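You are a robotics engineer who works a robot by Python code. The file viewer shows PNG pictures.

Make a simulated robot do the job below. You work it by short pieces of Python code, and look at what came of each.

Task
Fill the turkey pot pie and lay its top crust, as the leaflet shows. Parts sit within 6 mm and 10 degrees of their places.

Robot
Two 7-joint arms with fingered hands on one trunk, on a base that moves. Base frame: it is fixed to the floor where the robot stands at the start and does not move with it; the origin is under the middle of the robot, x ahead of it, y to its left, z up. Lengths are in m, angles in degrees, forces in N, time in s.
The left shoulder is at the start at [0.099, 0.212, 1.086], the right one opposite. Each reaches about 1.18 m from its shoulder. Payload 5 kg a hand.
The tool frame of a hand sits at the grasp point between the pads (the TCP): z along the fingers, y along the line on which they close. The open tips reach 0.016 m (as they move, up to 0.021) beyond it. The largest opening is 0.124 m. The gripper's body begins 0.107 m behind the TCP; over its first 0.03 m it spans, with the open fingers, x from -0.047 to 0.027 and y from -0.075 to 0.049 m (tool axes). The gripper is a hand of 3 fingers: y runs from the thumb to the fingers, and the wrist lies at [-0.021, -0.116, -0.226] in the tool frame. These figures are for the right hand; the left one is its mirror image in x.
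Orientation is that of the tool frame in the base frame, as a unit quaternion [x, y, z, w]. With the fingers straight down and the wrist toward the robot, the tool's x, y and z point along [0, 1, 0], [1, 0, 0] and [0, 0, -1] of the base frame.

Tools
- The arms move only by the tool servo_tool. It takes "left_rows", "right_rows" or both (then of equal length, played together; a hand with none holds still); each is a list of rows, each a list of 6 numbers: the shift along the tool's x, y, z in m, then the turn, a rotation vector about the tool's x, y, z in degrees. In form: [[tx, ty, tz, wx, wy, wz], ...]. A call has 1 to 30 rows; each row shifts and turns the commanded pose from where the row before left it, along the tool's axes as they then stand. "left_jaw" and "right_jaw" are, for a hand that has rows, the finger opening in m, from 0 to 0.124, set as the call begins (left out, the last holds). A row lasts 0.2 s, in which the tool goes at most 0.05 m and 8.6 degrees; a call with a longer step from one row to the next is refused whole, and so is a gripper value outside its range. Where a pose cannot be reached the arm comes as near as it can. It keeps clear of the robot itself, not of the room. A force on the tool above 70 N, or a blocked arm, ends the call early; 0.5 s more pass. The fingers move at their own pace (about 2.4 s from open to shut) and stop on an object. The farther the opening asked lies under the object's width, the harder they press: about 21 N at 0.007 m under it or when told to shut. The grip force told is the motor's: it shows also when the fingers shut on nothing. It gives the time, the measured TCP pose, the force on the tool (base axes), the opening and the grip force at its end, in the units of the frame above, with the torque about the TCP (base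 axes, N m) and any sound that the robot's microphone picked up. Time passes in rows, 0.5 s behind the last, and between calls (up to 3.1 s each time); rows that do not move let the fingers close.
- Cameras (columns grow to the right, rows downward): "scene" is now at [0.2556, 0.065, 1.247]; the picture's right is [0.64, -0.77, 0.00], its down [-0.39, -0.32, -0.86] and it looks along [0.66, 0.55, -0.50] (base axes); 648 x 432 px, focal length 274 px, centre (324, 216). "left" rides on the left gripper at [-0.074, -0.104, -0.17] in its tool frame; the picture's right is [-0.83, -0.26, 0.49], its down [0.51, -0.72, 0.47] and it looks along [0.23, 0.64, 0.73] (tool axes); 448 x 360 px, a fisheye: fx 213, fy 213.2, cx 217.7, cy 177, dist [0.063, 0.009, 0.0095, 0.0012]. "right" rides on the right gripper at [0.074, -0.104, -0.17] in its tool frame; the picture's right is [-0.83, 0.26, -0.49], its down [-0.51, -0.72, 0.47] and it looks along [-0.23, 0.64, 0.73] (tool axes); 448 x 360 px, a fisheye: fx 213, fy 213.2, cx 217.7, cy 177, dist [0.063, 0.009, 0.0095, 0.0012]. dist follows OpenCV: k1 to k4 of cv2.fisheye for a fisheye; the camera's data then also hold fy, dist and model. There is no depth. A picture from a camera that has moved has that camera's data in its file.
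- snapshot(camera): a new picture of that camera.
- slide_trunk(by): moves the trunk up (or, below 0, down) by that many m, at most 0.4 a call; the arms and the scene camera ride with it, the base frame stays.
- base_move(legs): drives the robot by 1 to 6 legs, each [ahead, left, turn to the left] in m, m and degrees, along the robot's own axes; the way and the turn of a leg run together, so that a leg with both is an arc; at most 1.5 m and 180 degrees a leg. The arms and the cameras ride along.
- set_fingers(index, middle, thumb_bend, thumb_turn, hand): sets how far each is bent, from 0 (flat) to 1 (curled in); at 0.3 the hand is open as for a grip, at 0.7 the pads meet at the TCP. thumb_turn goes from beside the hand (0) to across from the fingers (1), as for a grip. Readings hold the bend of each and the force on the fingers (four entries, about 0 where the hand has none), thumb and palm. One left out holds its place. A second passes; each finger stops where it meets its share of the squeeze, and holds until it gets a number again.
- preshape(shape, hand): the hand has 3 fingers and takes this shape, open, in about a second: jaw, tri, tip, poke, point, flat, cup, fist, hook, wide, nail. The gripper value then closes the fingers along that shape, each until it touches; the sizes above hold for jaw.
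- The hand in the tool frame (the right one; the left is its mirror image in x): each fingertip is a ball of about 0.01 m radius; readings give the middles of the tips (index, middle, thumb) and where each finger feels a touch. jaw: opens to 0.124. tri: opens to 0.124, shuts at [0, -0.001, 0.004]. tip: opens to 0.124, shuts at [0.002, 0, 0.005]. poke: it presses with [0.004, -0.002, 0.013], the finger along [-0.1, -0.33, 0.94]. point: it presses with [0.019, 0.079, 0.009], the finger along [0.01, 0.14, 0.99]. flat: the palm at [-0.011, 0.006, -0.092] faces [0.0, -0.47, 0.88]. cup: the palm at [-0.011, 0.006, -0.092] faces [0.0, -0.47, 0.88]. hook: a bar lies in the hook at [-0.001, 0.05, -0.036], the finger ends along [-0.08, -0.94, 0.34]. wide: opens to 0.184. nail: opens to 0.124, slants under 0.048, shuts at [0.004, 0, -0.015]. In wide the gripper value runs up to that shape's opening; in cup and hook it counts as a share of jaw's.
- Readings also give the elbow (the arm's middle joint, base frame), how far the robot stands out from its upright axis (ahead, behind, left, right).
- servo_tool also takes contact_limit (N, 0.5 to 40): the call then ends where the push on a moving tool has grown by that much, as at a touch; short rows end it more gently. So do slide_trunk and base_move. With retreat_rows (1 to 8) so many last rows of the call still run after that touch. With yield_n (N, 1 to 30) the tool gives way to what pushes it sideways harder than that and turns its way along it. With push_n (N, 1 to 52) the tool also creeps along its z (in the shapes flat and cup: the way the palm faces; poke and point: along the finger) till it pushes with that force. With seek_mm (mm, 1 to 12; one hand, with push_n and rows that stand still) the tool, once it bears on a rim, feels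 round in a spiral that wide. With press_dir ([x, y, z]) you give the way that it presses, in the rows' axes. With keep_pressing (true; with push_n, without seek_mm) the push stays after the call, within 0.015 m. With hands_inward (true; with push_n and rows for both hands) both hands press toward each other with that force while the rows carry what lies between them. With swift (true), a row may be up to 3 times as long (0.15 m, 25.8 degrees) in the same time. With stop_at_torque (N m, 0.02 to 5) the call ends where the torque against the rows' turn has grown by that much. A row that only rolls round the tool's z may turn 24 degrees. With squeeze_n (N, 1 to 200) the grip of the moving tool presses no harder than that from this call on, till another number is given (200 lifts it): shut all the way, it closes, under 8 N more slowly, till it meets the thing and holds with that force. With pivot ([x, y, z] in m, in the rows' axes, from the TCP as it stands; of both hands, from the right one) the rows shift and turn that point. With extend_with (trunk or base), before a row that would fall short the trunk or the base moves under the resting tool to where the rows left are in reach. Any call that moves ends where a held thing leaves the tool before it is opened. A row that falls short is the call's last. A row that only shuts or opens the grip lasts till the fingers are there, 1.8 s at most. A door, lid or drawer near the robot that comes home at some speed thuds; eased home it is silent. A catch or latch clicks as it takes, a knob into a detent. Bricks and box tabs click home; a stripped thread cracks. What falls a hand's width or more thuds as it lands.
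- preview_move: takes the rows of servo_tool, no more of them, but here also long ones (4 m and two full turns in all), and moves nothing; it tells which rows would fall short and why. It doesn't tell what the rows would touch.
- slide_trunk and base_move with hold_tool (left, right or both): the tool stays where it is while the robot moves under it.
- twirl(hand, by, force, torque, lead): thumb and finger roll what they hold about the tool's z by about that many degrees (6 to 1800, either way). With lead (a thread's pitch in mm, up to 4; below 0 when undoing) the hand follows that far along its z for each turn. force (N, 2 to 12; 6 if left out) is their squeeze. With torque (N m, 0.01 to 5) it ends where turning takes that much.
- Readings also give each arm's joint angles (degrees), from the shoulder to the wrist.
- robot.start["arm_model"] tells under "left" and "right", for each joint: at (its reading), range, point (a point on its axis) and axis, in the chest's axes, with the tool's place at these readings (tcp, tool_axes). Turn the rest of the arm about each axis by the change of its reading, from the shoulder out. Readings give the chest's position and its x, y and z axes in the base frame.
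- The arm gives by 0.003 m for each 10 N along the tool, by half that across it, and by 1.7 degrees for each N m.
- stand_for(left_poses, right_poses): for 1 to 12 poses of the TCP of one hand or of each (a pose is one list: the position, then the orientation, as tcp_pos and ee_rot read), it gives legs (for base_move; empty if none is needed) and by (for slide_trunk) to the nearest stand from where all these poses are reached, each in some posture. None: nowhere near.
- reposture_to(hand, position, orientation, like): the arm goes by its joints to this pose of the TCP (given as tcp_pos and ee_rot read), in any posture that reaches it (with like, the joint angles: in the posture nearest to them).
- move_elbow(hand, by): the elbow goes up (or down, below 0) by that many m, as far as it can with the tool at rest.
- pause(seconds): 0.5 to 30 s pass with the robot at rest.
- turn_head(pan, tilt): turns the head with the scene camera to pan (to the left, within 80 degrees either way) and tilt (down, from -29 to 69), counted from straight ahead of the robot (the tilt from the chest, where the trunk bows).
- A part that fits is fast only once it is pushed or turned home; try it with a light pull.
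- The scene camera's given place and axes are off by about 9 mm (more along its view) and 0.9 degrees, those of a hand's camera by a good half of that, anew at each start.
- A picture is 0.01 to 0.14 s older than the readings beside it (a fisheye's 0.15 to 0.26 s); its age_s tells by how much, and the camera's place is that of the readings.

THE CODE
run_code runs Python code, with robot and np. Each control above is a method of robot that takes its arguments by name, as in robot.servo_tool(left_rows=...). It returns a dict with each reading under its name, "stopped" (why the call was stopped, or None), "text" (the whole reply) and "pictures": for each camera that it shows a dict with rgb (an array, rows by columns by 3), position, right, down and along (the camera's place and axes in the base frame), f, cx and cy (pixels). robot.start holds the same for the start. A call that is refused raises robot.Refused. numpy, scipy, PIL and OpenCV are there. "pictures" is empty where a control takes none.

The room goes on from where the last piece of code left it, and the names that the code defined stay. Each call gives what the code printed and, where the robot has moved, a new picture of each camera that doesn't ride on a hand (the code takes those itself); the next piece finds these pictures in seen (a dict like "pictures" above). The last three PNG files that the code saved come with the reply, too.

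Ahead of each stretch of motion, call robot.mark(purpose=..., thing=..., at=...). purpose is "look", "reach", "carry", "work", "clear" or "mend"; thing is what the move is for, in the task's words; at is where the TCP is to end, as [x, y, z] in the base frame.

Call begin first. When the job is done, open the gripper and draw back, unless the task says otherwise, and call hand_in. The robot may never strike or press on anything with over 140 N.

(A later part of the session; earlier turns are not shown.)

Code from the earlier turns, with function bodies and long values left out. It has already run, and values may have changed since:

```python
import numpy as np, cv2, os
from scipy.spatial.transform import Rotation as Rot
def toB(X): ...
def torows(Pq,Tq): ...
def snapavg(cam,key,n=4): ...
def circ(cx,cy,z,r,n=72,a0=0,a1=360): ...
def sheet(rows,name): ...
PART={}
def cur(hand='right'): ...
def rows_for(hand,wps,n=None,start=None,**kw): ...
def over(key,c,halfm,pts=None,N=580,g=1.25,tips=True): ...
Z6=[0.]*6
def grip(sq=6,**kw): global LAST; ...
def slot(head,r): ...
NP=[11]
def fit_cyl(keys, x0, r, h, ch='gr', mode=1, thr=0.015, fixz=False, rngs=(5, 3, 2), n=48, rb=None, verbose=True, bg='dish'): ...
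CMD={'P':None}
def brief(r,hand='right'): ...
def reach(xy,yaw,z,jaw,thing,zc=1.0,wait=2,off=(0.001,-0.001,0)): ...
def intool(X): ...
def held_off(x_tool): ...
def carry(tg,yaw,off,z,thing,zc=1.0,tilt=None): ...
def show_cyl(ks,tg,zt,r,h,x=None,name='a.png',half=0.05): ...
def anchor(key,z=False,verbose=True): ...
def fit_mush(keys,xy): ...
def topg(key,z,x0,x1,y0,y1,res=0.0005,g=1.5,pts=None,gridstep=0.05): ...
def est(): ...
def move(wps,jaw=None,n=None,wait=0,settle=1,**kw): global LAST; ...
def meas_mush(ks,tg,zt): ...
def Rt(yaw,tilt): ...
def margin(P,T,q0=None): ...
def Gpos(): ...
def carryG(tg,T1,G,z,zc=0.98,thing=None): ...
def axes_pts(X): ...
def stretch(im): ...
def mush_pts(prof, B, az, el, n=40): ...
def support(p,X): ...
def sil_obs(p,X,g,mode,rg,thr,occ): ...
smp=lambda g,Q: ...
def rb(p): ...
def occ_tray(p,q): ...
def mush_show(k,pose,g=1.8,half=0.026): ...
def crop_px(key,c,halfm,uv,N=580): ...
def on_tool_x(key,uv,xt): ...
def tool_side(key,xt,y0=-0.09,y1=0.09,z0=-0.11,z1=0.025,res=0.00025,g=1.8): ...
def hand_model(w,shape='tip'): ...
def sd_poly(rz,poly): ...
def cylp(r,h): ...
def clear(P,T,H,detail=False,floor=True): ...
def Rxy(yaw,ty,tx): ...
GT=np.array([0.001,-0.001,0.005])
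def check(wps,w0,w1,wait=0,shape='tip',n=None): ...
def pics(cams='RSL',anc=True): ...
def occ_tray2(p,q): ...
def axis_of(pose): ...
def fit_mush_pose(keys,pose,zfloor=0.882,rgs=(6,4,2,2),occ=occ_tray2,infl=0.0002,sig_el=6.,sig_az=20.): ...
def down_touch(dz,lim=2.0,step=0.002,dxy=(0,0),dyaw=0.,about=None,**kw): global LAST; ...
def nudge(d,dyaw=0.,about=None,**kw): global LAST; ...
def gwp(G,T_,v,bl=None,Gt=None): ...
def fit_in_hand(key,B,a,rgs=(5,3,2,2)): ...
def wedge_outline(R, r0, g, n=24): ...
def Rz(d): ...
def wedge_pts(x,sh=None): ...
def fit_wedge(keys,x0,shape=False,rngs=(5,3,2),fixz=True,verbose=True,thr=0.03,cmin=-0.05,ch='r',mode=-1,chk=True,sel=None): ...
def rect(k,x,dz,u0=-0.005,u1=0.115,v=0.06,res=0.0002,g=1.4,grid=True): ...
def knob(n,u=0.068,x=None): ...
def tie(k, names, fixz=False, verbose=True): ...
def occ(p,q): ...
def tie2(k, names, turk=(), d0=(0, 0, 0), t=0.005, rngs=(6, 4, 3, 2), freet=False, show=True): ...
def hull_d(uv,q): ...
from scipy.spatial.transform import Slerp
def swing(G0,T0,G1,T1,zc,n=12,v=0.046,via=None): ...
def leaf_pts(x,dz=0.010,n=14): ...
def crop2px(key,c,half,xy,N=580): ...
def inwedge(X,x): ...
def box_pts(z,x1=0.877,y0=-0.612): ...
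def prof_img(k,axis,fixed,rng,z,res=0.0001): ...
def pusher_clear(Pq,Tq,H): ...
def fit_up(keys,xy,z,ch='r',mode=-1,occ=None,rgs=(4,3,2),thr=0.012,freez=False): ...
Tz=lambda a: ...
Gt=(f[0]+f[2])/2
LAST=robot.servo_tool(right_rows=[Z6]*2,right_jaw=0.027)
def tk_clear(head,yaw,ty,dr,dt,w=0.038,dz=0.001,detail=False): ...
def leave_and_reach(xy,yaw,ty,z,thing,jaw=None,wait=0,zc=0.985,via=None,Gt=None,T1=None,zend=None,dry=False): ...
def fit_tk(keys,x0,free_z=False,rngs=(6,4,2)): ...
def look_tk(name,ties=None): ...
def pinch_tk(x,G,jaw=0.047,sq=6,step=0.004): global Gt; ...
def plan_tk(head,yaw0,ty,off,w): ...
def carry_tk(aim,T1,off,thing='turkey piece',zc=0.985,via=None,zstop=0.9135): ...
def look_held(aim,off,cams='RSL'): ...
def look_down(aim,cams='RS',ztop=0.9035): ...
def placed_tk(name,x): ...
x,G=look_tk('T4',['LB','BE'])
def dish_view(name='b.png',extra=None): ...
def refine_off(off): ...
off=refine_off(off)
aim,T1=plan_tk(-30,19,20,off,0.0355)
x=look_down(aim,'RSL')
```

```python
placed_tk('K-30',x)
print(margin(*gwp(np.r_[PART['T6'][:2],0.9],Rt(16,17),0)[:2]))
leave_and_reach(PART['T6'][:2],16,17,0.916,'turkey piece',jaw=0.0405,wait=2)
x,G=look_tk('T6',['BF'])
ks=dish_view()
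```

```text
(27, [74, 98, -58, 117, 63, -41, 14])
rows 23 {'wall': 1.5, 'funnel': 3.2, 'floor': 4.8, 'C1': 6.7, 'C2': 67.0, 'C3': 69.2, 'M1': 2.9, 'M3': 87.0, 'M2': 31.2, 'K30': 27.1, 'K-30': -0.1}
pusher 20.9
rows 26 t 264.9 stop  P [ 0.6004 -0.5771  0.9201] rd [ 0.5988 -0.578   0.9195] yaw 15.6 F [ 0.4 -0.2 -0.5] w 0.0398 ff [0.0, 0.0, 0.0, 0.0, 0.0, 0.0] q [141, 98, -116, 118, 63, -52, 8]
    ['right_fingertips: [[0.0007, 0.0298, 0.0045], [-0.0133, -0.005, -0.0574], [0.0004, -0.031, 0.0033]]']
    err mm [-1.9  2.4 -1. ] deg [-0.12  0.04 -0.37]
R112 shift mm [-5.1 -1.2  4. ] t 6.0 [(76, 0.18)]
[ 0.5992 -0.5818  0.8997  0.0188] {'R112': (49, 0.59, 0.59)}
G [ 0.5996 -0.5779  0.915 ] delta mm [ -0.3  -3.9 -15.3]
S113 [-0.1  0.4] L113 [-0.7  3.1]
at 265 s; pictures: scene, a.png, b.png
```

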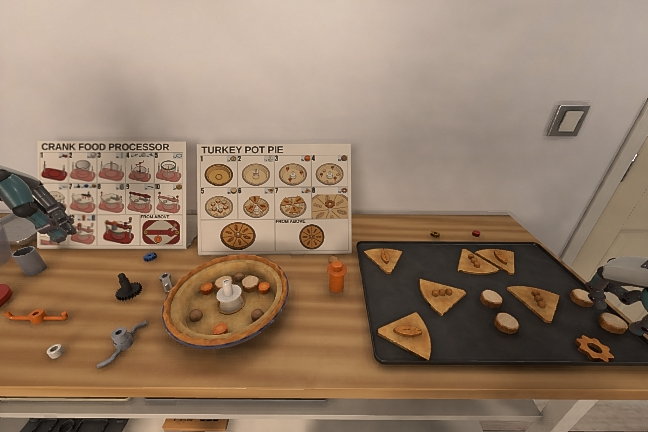

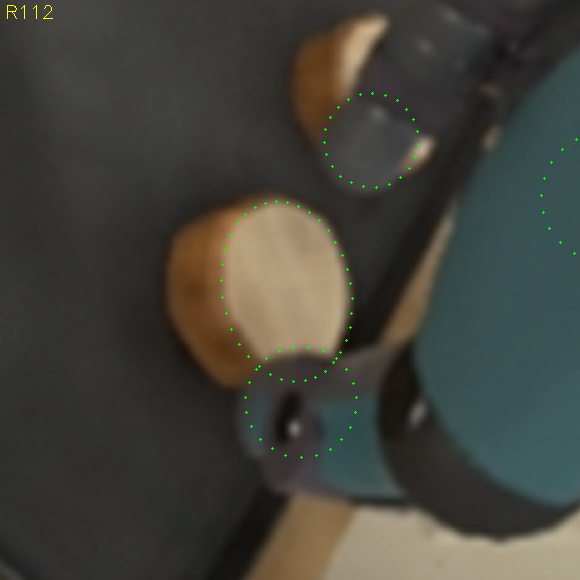

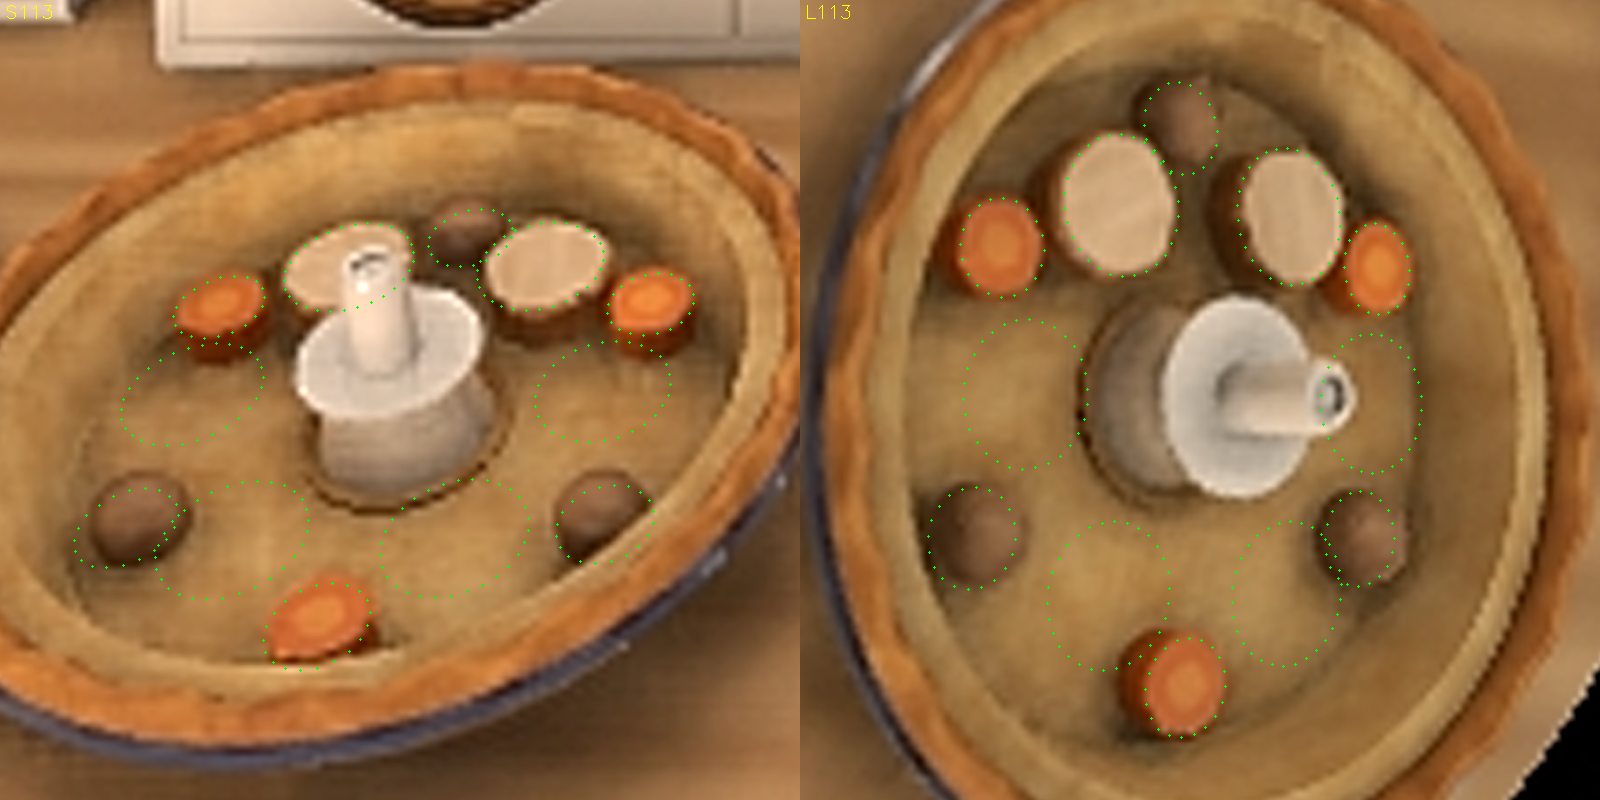

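```python
off=pinch_tk(x,G,jaw=0.045)
```

```text
t 267.0 stop stopped in row 6 (right hand): the force on the tool changed P [ 0.6013 -0.5824  0.9025] rd [ 0.5999 -0.5817  0.9017] yaw 15.6 F [-0.4  0.4  0. ] w 0.0443 ff [0.3, 0.0, 0.0, 0.0, 0.1, 0.0] q [139, 98, -116, 118, 62, -49, 8]
    ['right_fingertips: [[0.0009, 0.0329, 0.0047], [-0.0133, -0.005, -0.0574], [0.0, -0.0325, 0.0038]]']
t 268.3 stop  P [ 0.6013 -0.5824  0.9026] rd [ 0.5999 -0.5817  0.9018] yaw 15.6 F [-0.7 -1.5  0.9] w 0.0348 ff [8.1, 0.0, 0.1, 0.0, 6.6, 0.0] q [139, 98, -116, 118, 62, -49, 8]
    ['right_mean force: [0.03, 0.16, 0.91]', 'right_fingertips: [[0.0018, 0.0267, 0.0043], [-0.0121, -0.0056, -0.0643], [-0.0001, -0.03, 0.0033]]', 'right_touch: [[0.0014, 0.021, 0.0071], -, [0.0019, -0.0199, 0.0033]]']
[ 0.5989 -0.5825  0.9007  0.0188] {'R114': (53, 0.4, 0.43)}
G [ 0.5997 -0.5832  0.8987] dist 0.0567 top centre - G mm [-0.9  0.7  2. ] in tool [ 0.0011 -0.0023  0.0016]
at 268 s; pictures: scene, a.png
```

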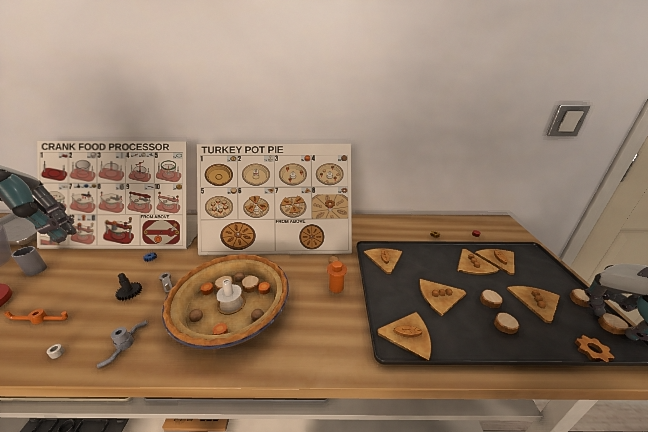

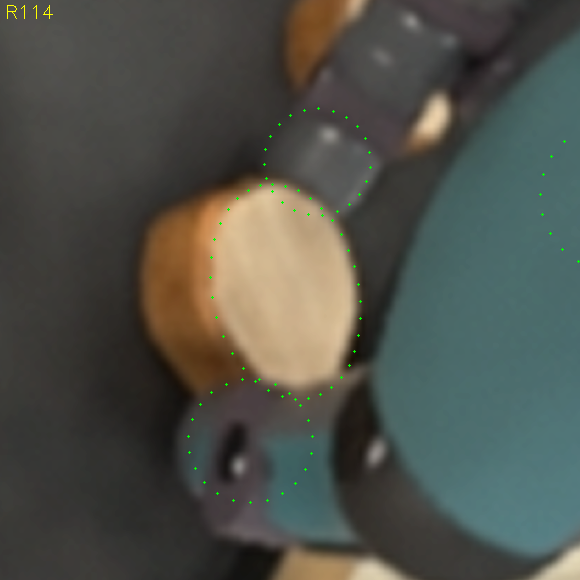

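```python
off=refine_off(off)
aim,T1=plan_tk(-90,-44,17,off,0.036)
carry_tk(aim,T1,off,via=(0.655,-0.05))
x,X=look_held(aim,off)
```

```text
off [ 0.0009 -0.0006  0.0023]
yaw -43.8 offset mm [-1.8  1.3] {'wall': 1.1, 'funnel': 2.0, 'C1': 1.1}
rows 23 {'wall': 5.7, 'funnel': 5.5, 'floor': -2.0, 'C1': 7.9, 'C2': 38.2, 'C3': 91.8, 'M1': 78.5, 'M3': 70.4, 'M2': 14.4, 'K30': 68.9, 'K-30': 30.0}
pusher 33.5 load vs funnel 13.2
rows 24 t 273.7 stop  P [0.6572 0.1386 0.9203] rd [0.6589 0.1392 0.9186] yaw -43.8 F [ 0.3 -1.1 -1.1] w 0.0327 ff [6.1, 0.0, 0.0, 0.0, 6.0, 0.0] q [131, -2, -109, 89, 83, -107, 125]
    ['right_fingertips: [[0.0006, 0.026, 0.0042], [-0.0128, -0.0015, -0.0708], [0.0, -0.0281, 0.0047]]', 'right_touch: [[0.0015, 0.0202, 0.0056], -, [0.0015, -0.0207, 0.003]]']
    err mm [-2.3  1.1  0.3] deg [-0.18  0.11  0.04]
R115 anchor mm [ 3.4  1.3 -1. ] (92, 0)
S115 [-0.3  0.2] L115 [-0.3 -2.5] [0.66   0.1404 0.915  0.0188] {'R115': (41, 0.42, 0.47), 'S115': (54, 0.1, 0.33), 'L115': (24, -0.3, 0.55)}
by hand [0.6603 0.1405 0.9167] aim [0.6592 0.1381] aim - seen mm [-0.8 -2.2] aim - hand mm [-1.1 -2.4]
at 274 s; pictures: scene, a.png
```

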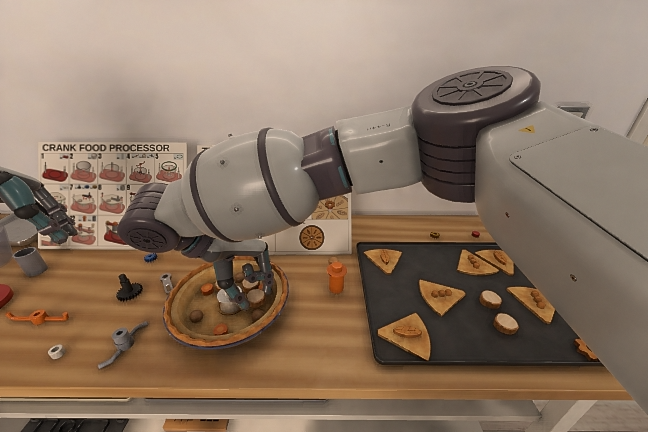

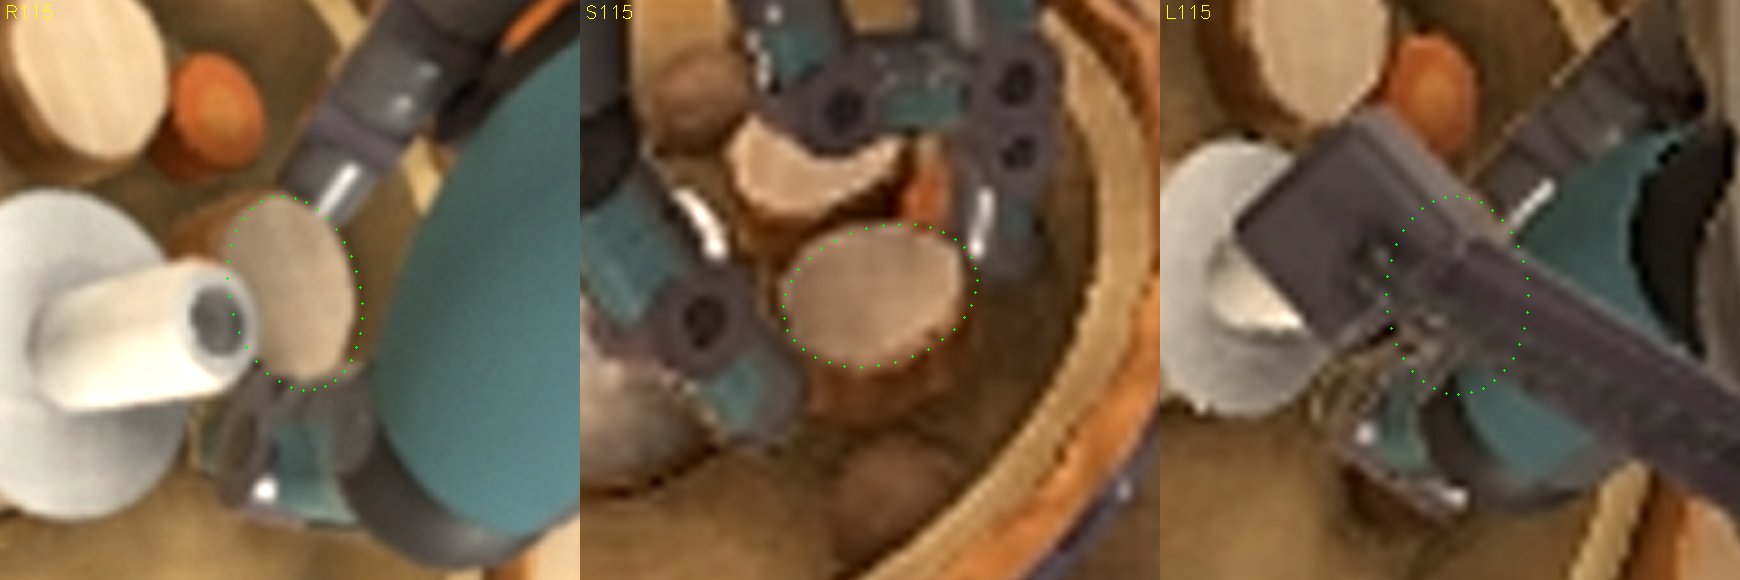

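```python
down_touch(0.015,lim=1.5,step=0.0025,dxy=(-0.0008,-0.0021))
x=look_down(aim,'RS')
```

```text
t 275.4 stop stopped in row 6 (right hand): the force on the tool changed P [0.6587 0.136  0.9088] rd [0.6585 0.1342 0.9091] yaw -43.6 F [ 0.1 -0.4  1.1] w 0.0327 ff [6.9, 0.0, 0.1, 0.1, 6.2, 0.0] q [132, -2, -111, 90, 85, -105, 126]
    ['right_fingertips: [[0.0006, 0.026, 0.0042], [-0.0128, -0.0015, -0.0708], [-0.0004, -0.0292, 0.0044]]', 'right_touch: [[0.0023, 0.0211, 0.0073], -, [0.0019, -0.0201, 0.0029]]']
R116 anchor mm [ 1.9 -0.  -1. ] (94, 0)
[0.6609 0.1362 0.9035 0.0188] {'R116': (44, 0.44, 0.46), 'S116': (60, 0.18, 0.4)}
by hand [0.6603 0.1365 0.9052] aim - seen mm [-1.7  1.9]
at 275 s; pictures: scene, a.png
```

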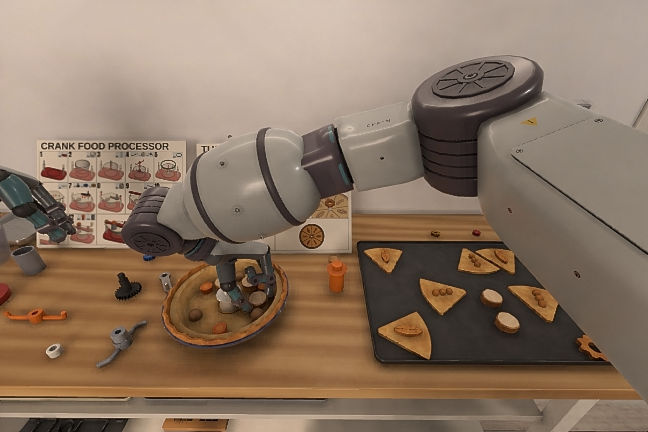

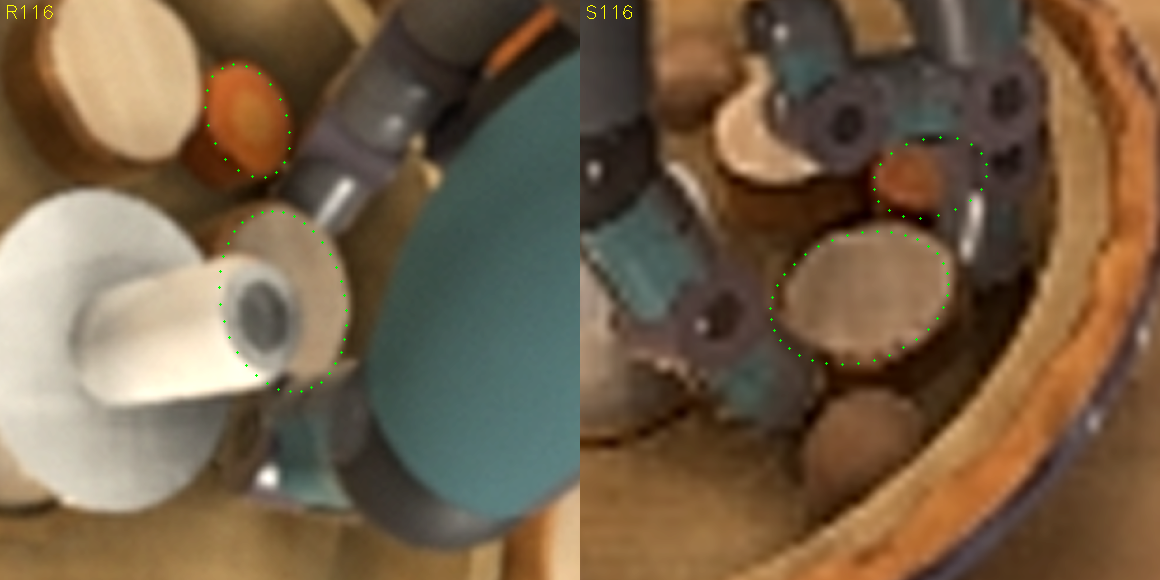

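```python
placed_tk('K-90',x)
leave_and_reach(PART['T5'][:2],26,-14,0.917,'turkey piece',jaw=0.039,wait=2,via=(0.655,-0.05))
x,G=look_tk('T5',['BF'])
ks=dish_view()
```

```text
rows 22 {'wall': -0.2, 'funnel': 4.0, 'floor': 4.7, 'C1': 3.2, 'C2': 30.2, 'C3': 89.8, 'M1': 77.9, 'M3': 66.8, 'M2': 7.9, 'K30': 67.7, 'K-30': 30.2, 'K-90': -0.6}
pusher 30.3
rows 25 t 281.2 stop  P [ 0.6698 -0.5774  0.9181] rd [ 0.668  -0.5794  0.9189] yaw 25.8 F [-0.2  0.7 -0.4] w 0.0376 ff [0.1, 0.0, 0.0, 0.0, 0.0, 0.0] q [136, 84, -116, 88, 123, -53, -31]
    ['right_fingertips: [[0.0009, 0.0289, 0.0048], [-0.0122, -0.0037, -0.0577], [0.0003, -0.0313, 0.0037]]']
    err mm [ 0.1 -0.5 -3.5] deg [ 0.07 -0.11 -0.21]
R117 shift mm [-0.2  0.2  0.4] t 6.0 [(76, 0.24)]
[ 0.6671 -0.5753  0.898   0.0188] {'R117': (47, 0.15, 0.35)}
G [ 0.668  -0.5759  0.9135] delta mm [ -0.9   0.6 -15.5]
S118 [-0.1  0.3] L118 [-0.8 -1.1]
at 281 s; pictures: scene, a.png, b.png
```

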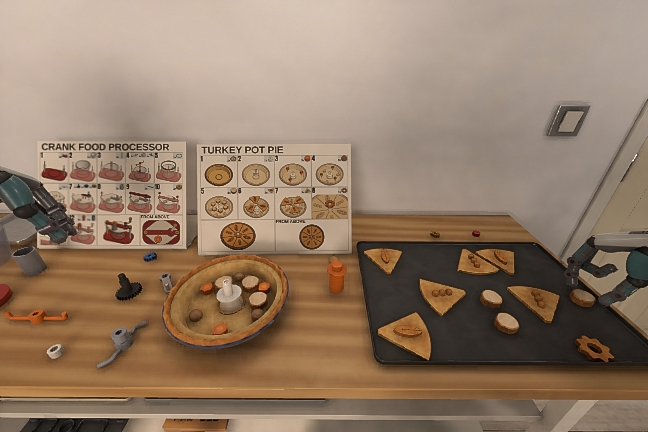

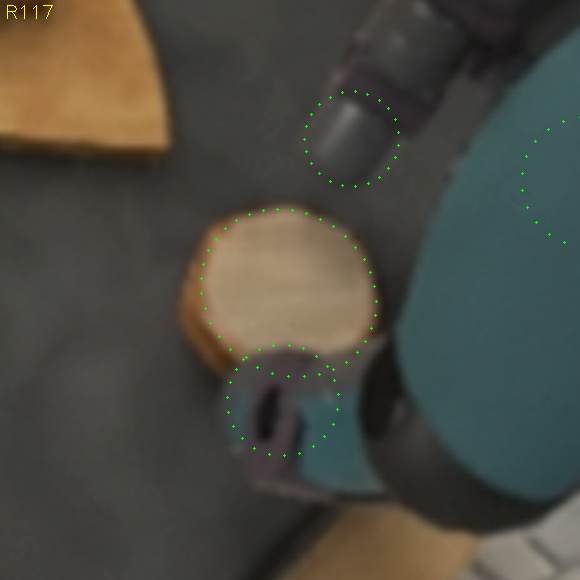

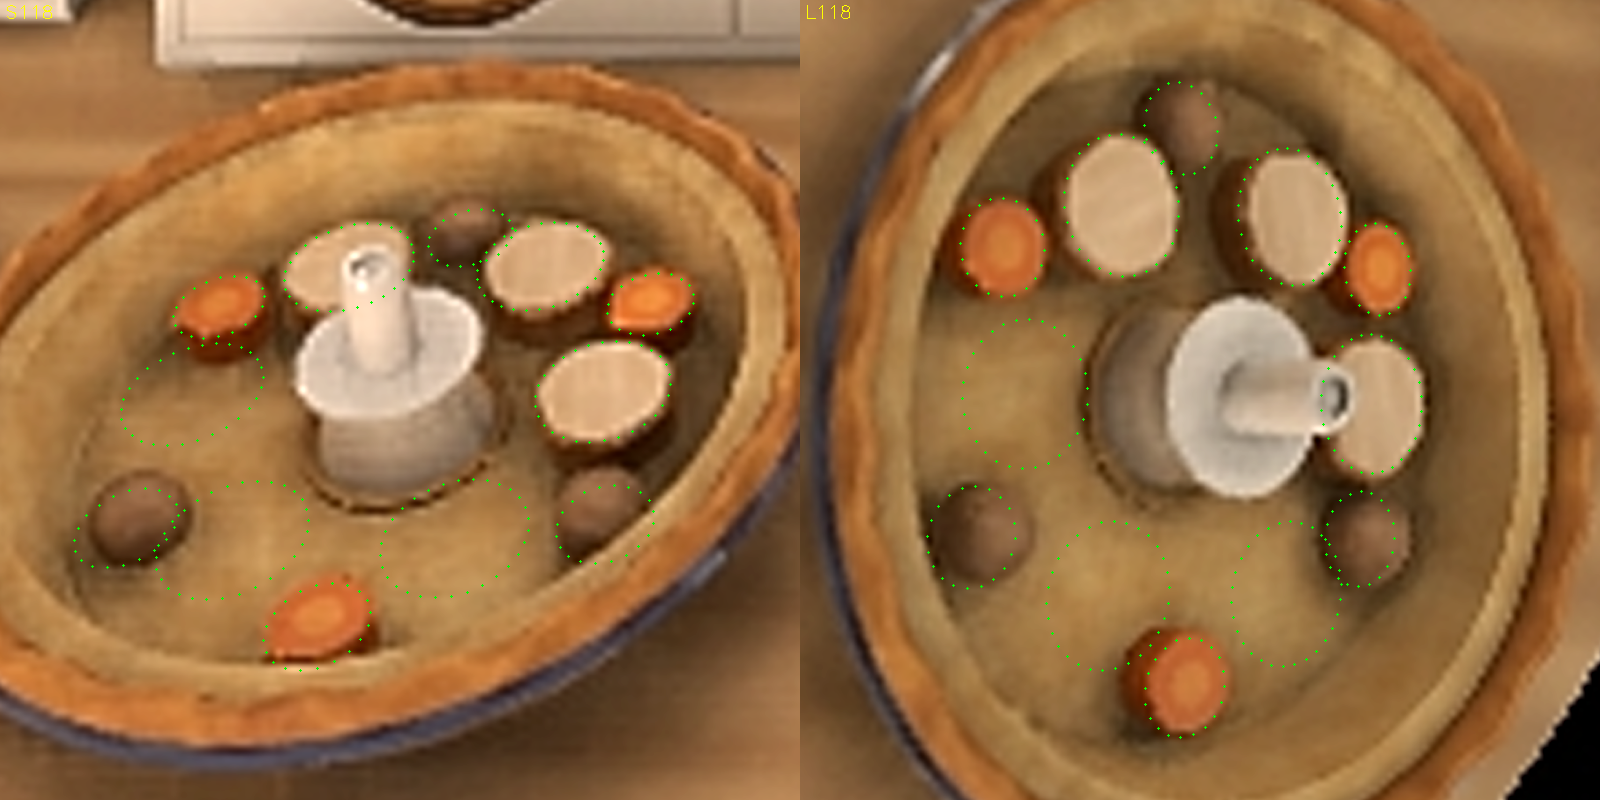

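```python
Pc,Tc=cur(); Gn=Pc+Tc@GT; print(LAST['time'], Gn.round(4), G.round(4), x.round(4))
assert np.linalg.norm(Gn-G)<0.003
off=pinch_tk(x,G,jaw=0.045)
```

```text
281.2 [ 0.668  -0.5759  0.9135] [ 0.668  -0.5759  0.9135] [ 0.6671 -0.5753  0.898   0.0188]
t 283.1 stop stopped in row 6 (right hand): the force on the tool changed P [ 0.6679 -0.5757  0.9011] rd [ 0.6685 -0.5773  0.9008] yaw 25.9 F [-0.4 -0.1  0.4] w 0.0427 ff [0.1, 0.1, 0.0, 0.0, 0.4, 0.0] q [134, 84, -116, 88, 124, -51, -32]
    ['right_fingertips: [[-0.0006, 0.032, 0.0043], [-0.0122, -0.0037, -0.0577], [-0.0001, -0.0344, 0.0038]]']
t 284.3 stop  P [ 0.6678 -0.5758  0.9008] rd [ 0.6685 -0.5774  0.9005] yaw 25.9 F [-0.3 -0.5 -0.4] w 0.0347 ff [6.3, 0.1, 0.0, 0.1, 6.3, 0.0] q [134, 84, -116, 88, 124, -51, -32]
    ['right_mean force: [0.15, 0.11, 0.59]', 'right_fingertips: [[0.0005, 0.0259, 0.0047], [-0.0107, -0.005, -0.0634], [0.0002, -0.0286, 0.0034]]', 'right_touch: [[0.0006, 0.0186, 0.0045], -, [0.0004, -0.0213, 0.0029]]']
[ 0.665  -0.5766  0.8989  0.0188] {'R119': (48, 0.12, 0.29)}
G [ 0.666  -0.5752  0.8969] dist 0.0545 top centre - G mm [-1.1 -1.4  2. ] in tool [ 0.     -0.0029  0.0019]
at 284 s; pictures: scene, a.png
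```

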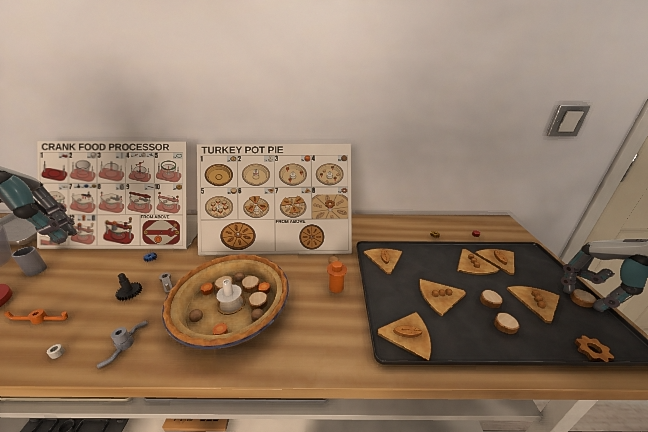

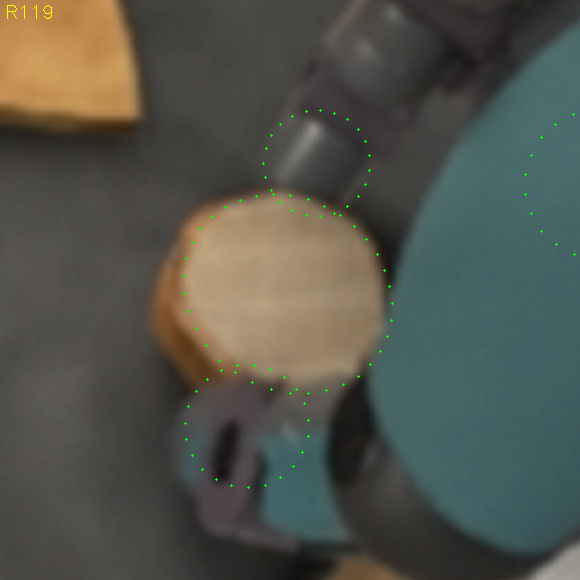

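```python
off=refine_off(off)
aim,T1=plan_tk(90,43,-14,off,0.0345)
carry_tk(aim,T1,off,zc=0.99)
x,X=look_held(aim,off)
```

```text
off [-0.0002 -0.002   0.0026]
yaw 40.8 offset mm [-1.7 -1.2] {'wall': 0.9, 'funnel': 4.2, 'C3': 0.9}
rows 26 {'wall': 4.9, 'funnel': 7.1, 'floor': -3.2, 'C1': 74.2, 'C2': 39.0, 'C3': 7.3, 'M1': 71.0, 'M3': 10.7, 'M2': 73.1, 'K30': 30.6, 'K-30': 71.2, 'K-90': 64.8}
pusher 31.9 load vs funnel 13.1
rows 27 t 285.7 stop stopped in row 5 (right hand): the held thing left the tool; P [ 0.6692 -0.5513  0.9528] rd [ 0.6694 -0.5526  0.955 ] yaw 26.1 F [-0.1  0.4 -0.2] w 0.0221 ff [0.0, 0.0, 0.0, 0.0, 0.0, 0.0] q [134, 85, -108, 92, 119, -55, -24]
    ['right_fingertips: [[0.0028, 0.0187, 0.005], [-0.0127, -0.005, -0.0575], [0.0002, -0.0221, 0.0029]]']
    err mm [   9.2 -802.2   34.7] deg [ -0.24  -0.31 -14.76]
R120 anchor mm [ 0.3 -0.4 -1.6] (43, 0)
S120 [-0.2 -0. ] L120 [-0.9 -1.8] [ 0.6665 -0.5509  0.9547  0.0188] {'R120': (8, 0.03, 0.21), 'S120': (24, -0.02, 0.25)}
by hand [ 0.6684 -0.552   0.9512] aim [0.6593 0.2516] aim - seen mm [ -7.3 802.5] aim - hand mm [ -9.2 803.6]
at 286 s; pictures: scene, a.png
```

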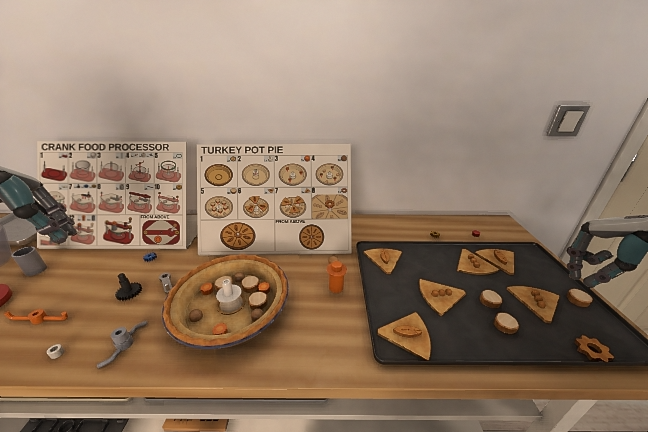

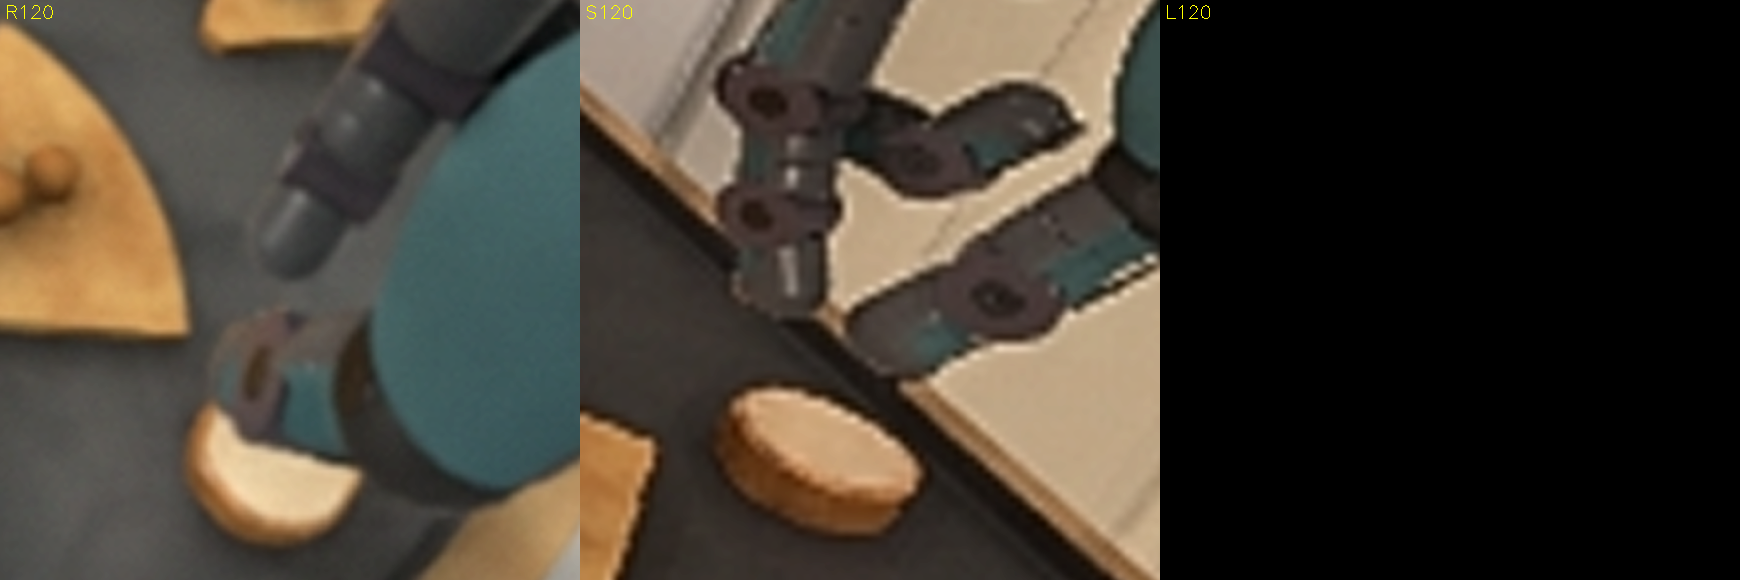

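```python
snapavg('right','R121',n=4); snapavg('scene','S121',n=4); NP[0]=121
d=tie2('R121',['BF'],t=0.006); x5=fit_tk(['R121t'],np.r_[PART['T5'][:2],0.897,0.0188],rngs=(8,6,4,2)); print('moved mm',((x5[:2]-PART['T5'][:2])*1000).round(1))
sheet([[over('R121t',x5[:3],0.06,circ(*x5,36),tips=False,g=1.2),over('S121',x5[:3],0.06,circ(*x5,36),tips=False,g=1.3),over('S118',x5[:3],0.06,circ(*x5,36),tips=False,g=1.3)]],'a.png')
o0=np.array([0.0008,-0.001,0.0028])
for head,y0 in [(90,43),(90,136),(150,102),(150,18),(210,-19),(210,80)]:
    for ty in (-14,0,8,16):
        print(head,ty,end=' '); a_,T_=plan_tk(head,y0,ty,o0,0.0345)
    print('   margin',margin(np.r_[a_,0.906]-T_@o0,T_))
```

```text
R121 shift mm [-1.2 -0.6  3.1] t 6.0 [(76, 0.16)]
[ 0.6701 -0.5686  0.897   0.0188] {'R121t': (27, -0.03, 0.21)}
moved mm [2.2 6.8]
90 -14 yaw 43.5 offset mm [-1.8 -1.3] {'wall': 1.3, 'funnel': 1.3, 'C3': 1.3}
90 0 yaw 43.0 offset mm [-1.9 -1.4] {'wall': 1.0, 'C3': 1.0}
90 8 yaw 42.1 offset mm [-2.1 -1.5] {'wall': 0.5, 'C3': 0.5}
90 16 yaw 41.2 offset mm [-2.  -1.6] {'wall': -0.4, 'C3': -0.4}
   margin (30, [114, 7, -92, 103, 44, -79, 54])
90 -14 yaw 132.4 offset mm [-0.9 -1.8] {'wall': -1.8, 'funnel': 4.4, 'M3': 1.9, 'K30': -1.8}
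90 0 yaw 131.5 offset mm [-0.8 -2. ] {'wall': -0.7, 'funnel': 0.9, 'M3': 3.4, 'K30': -0.7}
90 8 yaw 132.6 offset mm [-0.9 -1.6] {'wall': -0.4, 'funnel': -0.4, 'M3': 3.4, 'K30': -0.4}
90 16 yaw 134.9 offset mm [-1.1 -0.6] {'wall': -0.5, 'funnel': -0.5, 'M3': 3.1, 'K30': -0.5}
   margin (33, [103, 10, -75, 85, 99, -71, -72])
150 -14 yaw 98.3 offset mm [-0.  -0.3] {'wall': 1.5, 'funnel': 4.7, 'M3': 1.5}
150 0 yaw 98.8 offset mm [-0.  -1.5] {'wall': 1.5, 'M3': 1.5}
150 8 yaw 99.6 offset mm [ 0.1 -2.2] {'wall': 1.0, 'M3': 1.0}
150 16 yaw 99.6 offset mm [ 0.3 -2.2] {'wall': -0.2, 'M3': -0.2}
   margin (36, [101, 19, -78, 108, 70, -61, -18])
150 -14 yaw 18.6 offset mm [1.7 1.9] {'wall': -0.9, 'funnel': -0.9, 'C2': -0.9}
150 0 yaw 19.0 offset mm [2.1 1.3] {'wall': -1.9, 'C2': -1.9}
150 8 yaw 20.2 offset mm [2.1 1.3] {'wall': -2.6, 'C2': -2.6}
150 16 yaw 21.3 offset mm [2.2 1.2] {'wall': -3.4, 'C2': -3.4}
   margin (26, [123, 4, -101, 108, 51, -89, 81])
210 -14 yaw -23.8 offset mm [ 1.3 -0.3] {'wall': -3.9, 'C2': -3.9, 'K-90': -3.9}
210 0 yaw -20.7 offset mm [1.  0.5] {'wall': -2.8, 'C2': -2.8, 'K-90': -2.8}
210 8 yaw -19.3 offset mm [0.9 0.8] {'wall': -2.2, 'C2': -2.2, 'K-90': -2.2}
210 16 yaw -18.0 offset mm [1. 1.] {'wall': -1.7, 'funnel': 2.1, 'C2': -1.7, 'K-90': -1.7}
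   margin (17, [133, -1, -111, 102, 73, -98, 116])
210 -14 yaw 80.0 offset mm [-0.3  2.5] {'wall': 0.0, 'funnel': 0.2, 'M2': 0.0}
210 0 yaw 81.6 offset mm [-0.2  2.5] {'wall': -1.0, 'M2': -1.0}
210 8 yaw 82.8 offset mm [-0.1  2.5] {'wall': -1.7, 'M2': -1.7}
210 16 yaw 83.5 offset mm [0.  2.4] {'wall': -2.7, 'M2': -2.7}
   margin (28, [102, 24, -80, 116, 59, -63, 2])
at 286 s; pictures: a.png
```

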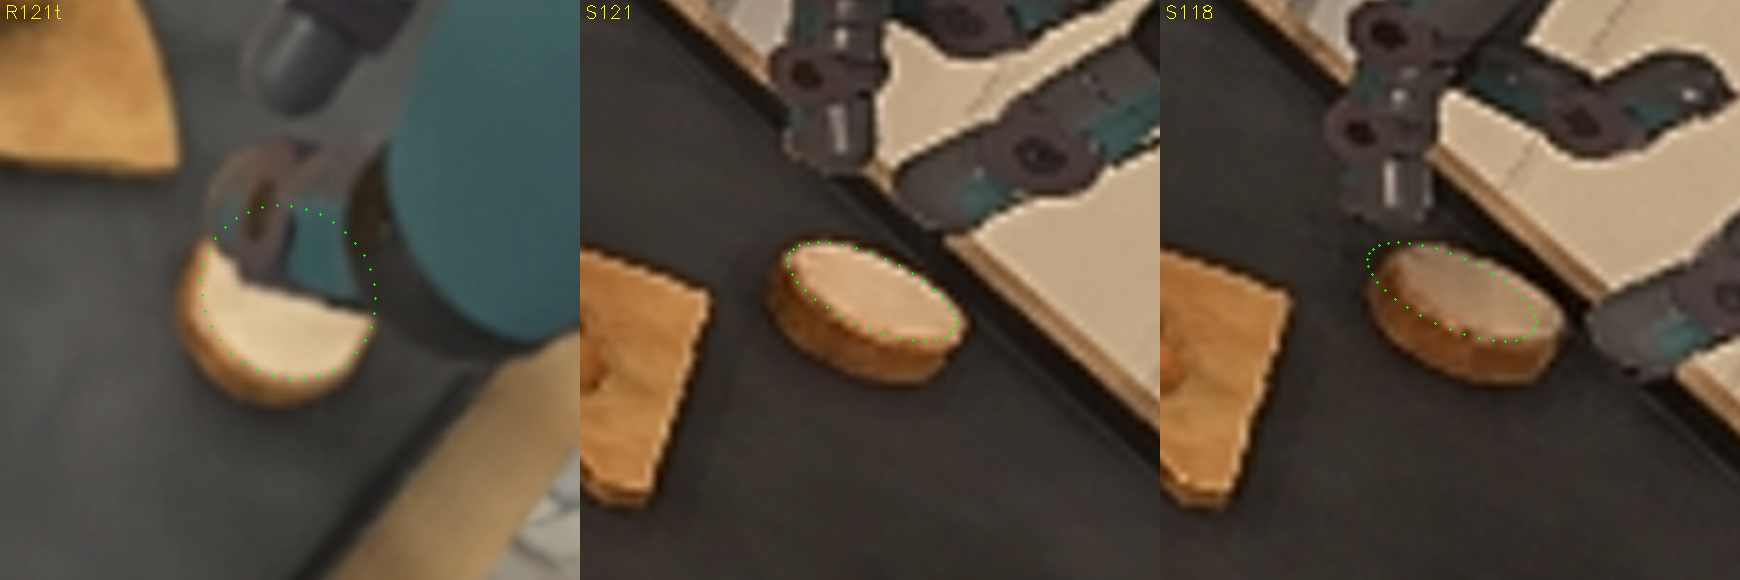

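```python
PART['T5'][:2]=x5[:2]; CMD['P']=None; CMD['T']=None
P0,T0=est(); G0=P0+T0@GT; T1=Rt(30,13); G1=np.r_[x5[:2]+[-0.001,-0.0005],0.913]; sl=Slerp([0,1],Rot.from_matrix([T0,T1]))
wps=[gwp(np.r_[G1[:2]*0.8+G0[:2]*0.2,0.935],sl(0.75).as_matrix(),0.03,0.01),gwp(G1+[0,0,0.008],T1,0.015,0.0001),gwp(G1,T1,0.008)]
robot.mark(purpose='mend',thing='turkey piece',at=toB(G1-[0,0,0.016]-T1@GT).tolist())
move(wps,jaw=0.046,settle=0)
x,G=look_tk('T5',['BF'])
```

```text
rows 7 t 288.4 stop  P [ 0.6688 -0.5676  0.9167] rd [ 0.6688 -0.5675  0.9178] yaw 30.0 F [ 0.6 -0.2 -0.4] w 0.0449 ff [0.0, 0.0, 0.1, 0.1, 0.0, 0.1] q [131, 89, -108, 105, 86, -44, -17]
    ['right_fingertips: [[0.0017, 0.0325, 0.0051], [-0.0129, -0.0048, -0.0557], [-0.0001, -0.0338, 0.0036]]']
    err mm [-1.1  0.8 -1.3] deg [0.33 0.04 0.03]
R122 shift mm [-1.  -1.1  0.4] t 6.0 [(76, 0.15)]
[ 0.6687 -0.5695  0.898   0.0188] {'R122': (58, 0.74, 0.76)}
G [ 0.668  -0.5682  0.9116] delta mm [  0.7  -1.3 -13.7]
at 288 s; pictures: scene, a.png
```

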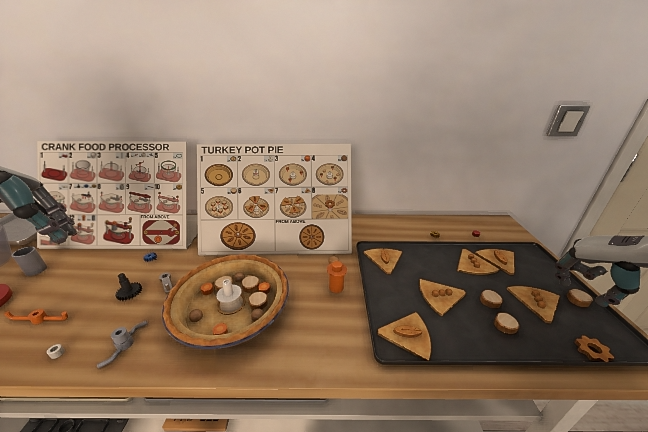

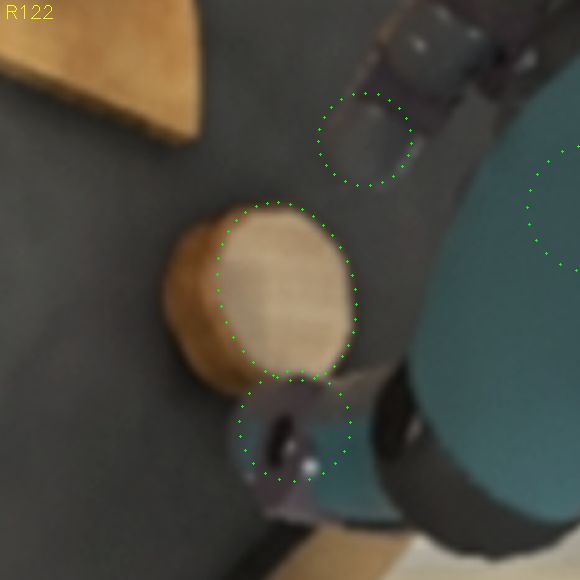

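```python
def pinch_tk(x,G,jaw=None,sq=7,step=0.003):
    global Gt,LAST
    dd=x[:3]-G; kw={} if jaw is None else dict(right_jaw=jaw)
    down_touch(-dd[2]+0.005,lim=1.5,step=step,dxy=dd[:2],**kw)
    P0,T0=est(); P1=P0-[0,0,0.0012]
    LAST=robot.servo_tool(right_rows=torows([P0,P1],[T0,T0])+[Z6]*3,right_jaw=0.0,squeeze_n=sq); brief(LAST); CMD['P']=P1; CMD['T']=T0
    NP[0]+=1; k='R%d'%NP[0]; snapavg('right',k,n=3); Pc,Tc=cur(); f=np.array(LAST['right_fingertips']); Gt=(f[0]+f[2])/2; G=Pc+Tc@Gt
    x2=fit_tk([k],np.r_[G[:2],G[2]+0.002,0.0188],rngs=(5,3,2)); off=Tc.T@(x2[:3]-Pc); print('G',G.round(4),'dist',np.linalg.norm(f[0]-f[2]).round(4),'top centre - G mm',((x2[:3]-G)*1000).round(1),'in tool',off.round(4))
    sheet([[over(k,x2[:3],0.05,circ(*x2,36),g=1.3)]],'a.png'); return off
x[:2]+=[-0.0008,0.0003]
off=pinch_tk(x,G)
```

```text
t 290.5 stop stopped in row 7 (right hand): the force on the tool changed P [ 0.6693 -0.5689  0.9007] rd [ 0.6696 -0.5674  0.901 ] yaw 29.9 F [0.2 0.2 0.6] w 0.0452 ff [0.3, 0.1, 0.0, 0.0, 0.0, 0.0] q [129, 89, -108, 105, 85, -42, -16]
    ['right_fingertips: [[0.0017, 0.0325, 0.0051], [-0.0129, -0.0048, -0.0557], [-0.0001, -0.0338, 0.0036]]', 'right_touch: [[0.0048, 0.0346, 0.0171], -, -]']
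t 291.8 stop  P [ 0.6694 -0.5685  0.9006] rd [ 0.6697 -0.567   0.9009] yaw 29.9 F [ 0.6 -1.1  2.1] w 0.0365 ff [8.9, 0.0, 0.1, 0.0, 6.3, 0.0] q [129, 89, -108, 105, 85, -42, -16]
    ['right_mean force: [0.8, 0.48, 2.79]', 'right_fingertips: [[0.0015, 0.0278, 0.0046], [-0.0133, -0.0043, -0.063], [-0.0004, -0.0276, 0.003]]', 'right_touch: [[0.0024, 0.0227, 0.0085], -, [0.0003, -0.019, 0.0029]]']
[ 0.6697 -0.5711  0.8988  0.0188] {'R123': (52, 0.28, 0.37)}
G [ 0.6697 -0.5688  0.8968] dist 0.0555 top centre - G mm [ 0.  -2.3  2. ] in tool [-0.0019 -0.001   0.0023]
at 292 s; pictures: scene, a.png
```

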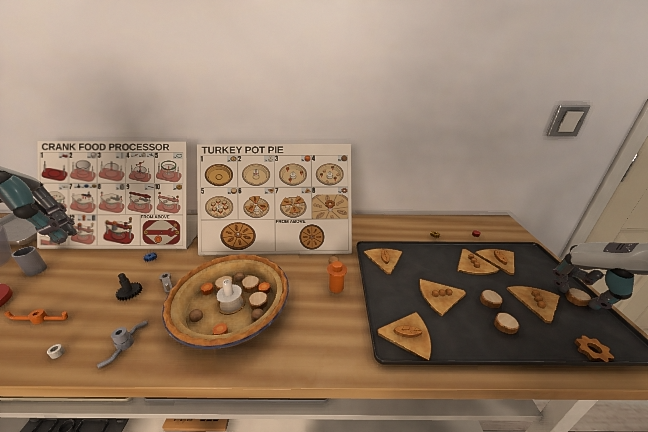

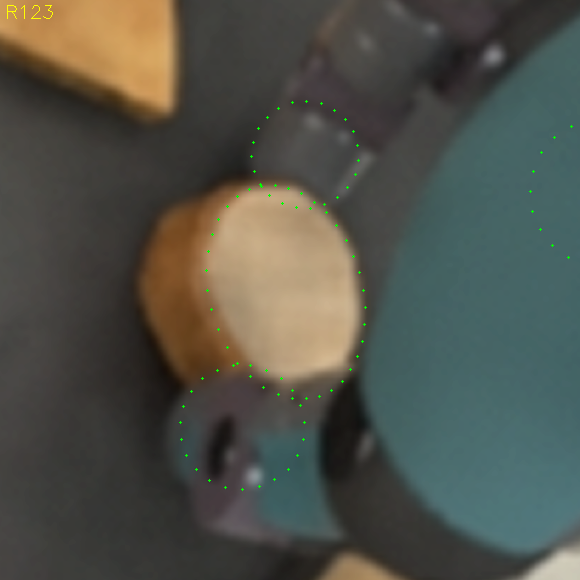

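```python
def carry_tk(aim,T1,off,thing='turkey piece',zc=0.985,via=None,zstop=0.9135):
    P0,T0=est(); G0=P0+T0@off; sl=Slerp([0,1],Rot.from_matrix([T0,T1])); g=lambda *a:gwp(*a,Gt=off)
    via=np.array([0.665,-0.03]) if via is None else np.array(via); fr=np.linalg.norm(via-G0[:2]); fr/=fr+np.linalg.norm(via-aim)
    wps=[g(G0+[0,0,0.012],T0,0.008,0.0001),g(np.r_[G0[:2],0.94],T0,0.03,0.02),g(np.r_[via,zc],sl(fr).as_matrix(),0.048,0.08),g(np.r_[aim,zc],T1,0.048,0.02),g(np.r_[aim,0.938],T1,0.026,0.0001),g(np.r_[aim,zstop+0.004],T1,0.010)]
    rows,Pq,Tq=rows_for('right',wps,start=est()); check(wps,0.035,0.035)
    Ht=np.array([np.r_[off+Rt(0,0).T@np.r_[0.013*np.cos(a),0.013*np.sin(a),-0.008],0.008] for a in np.arange(8)*np.pi/4])
    print('pusher',pusher_clear(Pq,Tq,np.vstack([hand_model(0.035),Ht])),'load vs funnel',min(clear(P_,T_,Ht,True,False)['funnel'] for P_,T_ in zip(Pq,Tq)))
    robot.mark(purpose='carry',thing=thing,at=toB(np.r_[aim,0.905]-T1@off).tolist())
    move(wps); return LAST['stopped'] is None
off=np.array([-0.0008,-0.0003,0.003])
aim,T1=plan_tk(90,42,13,off,0.035)
if carry_tk(aim,T1,off,zc=0.99): x,X=look_held(aim,off)
```

```text
yaw 38.8 offset mm [-2.1 -1.5] {'wall': 0.3, 'C3': 0.3}
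rows 26 {'wall': 5.3, 'funnel': 11.9, 'floor': -3.7, 'C1': 74.0, 'C2': 37.2, 'C3': 3.8, 'M1': 74.2, 'M3': 11.0, 'M2': 73.3, 'K30': 28.9, 'K-30': 70.7, 'K-90': 71.3}
pusher 29.5 load vs funnel 9.4
rows 27 t 297.4 stop  P [0.6588 0.2499 0.9184] rd [0.6583 0.2501 0.9186] yaw 39.0 F [-0.1  0.4  0.7] w 0.0336 ff [3.8, 0.2, 0.0, 0.0, 3.1, 0.0] q [125, 7, -101, 103, 52, -71, 64]
    ['right_fingertips: [[0.001, 0.0281, 0.0063], [-0.013, -0.0039, -0.0655], [0.0001, -0.0275, 0.0044]]', 'right_touch: [[-0.0011, 0.0235, 0.0069], -, [0.0001, -0.0195, 0.0035]]']
    err mm [ 0.6 -2.7 -1.9] deg [-0.01  0.13  0.16]
R124 anchor mm [-3.9  2.5  3.8] (50, 32)
S124 [-0.2  0.4] L124 [-1.9 -0.4] [0.6589 0.25   0.9162 0.0188] {'R124': (50, 0.2, 0.34), 'S124': (24, 0.01, 0.23), 'L124': (26, -0.02, 0.36)}
by hand [0.6556 0.2511 0.9194] aim [0.6589 0.2513] aim - seen mm [0.  1.2] aim - hand mm [3.3 0.2]
at 297 s; pictures: scene, a.png
```

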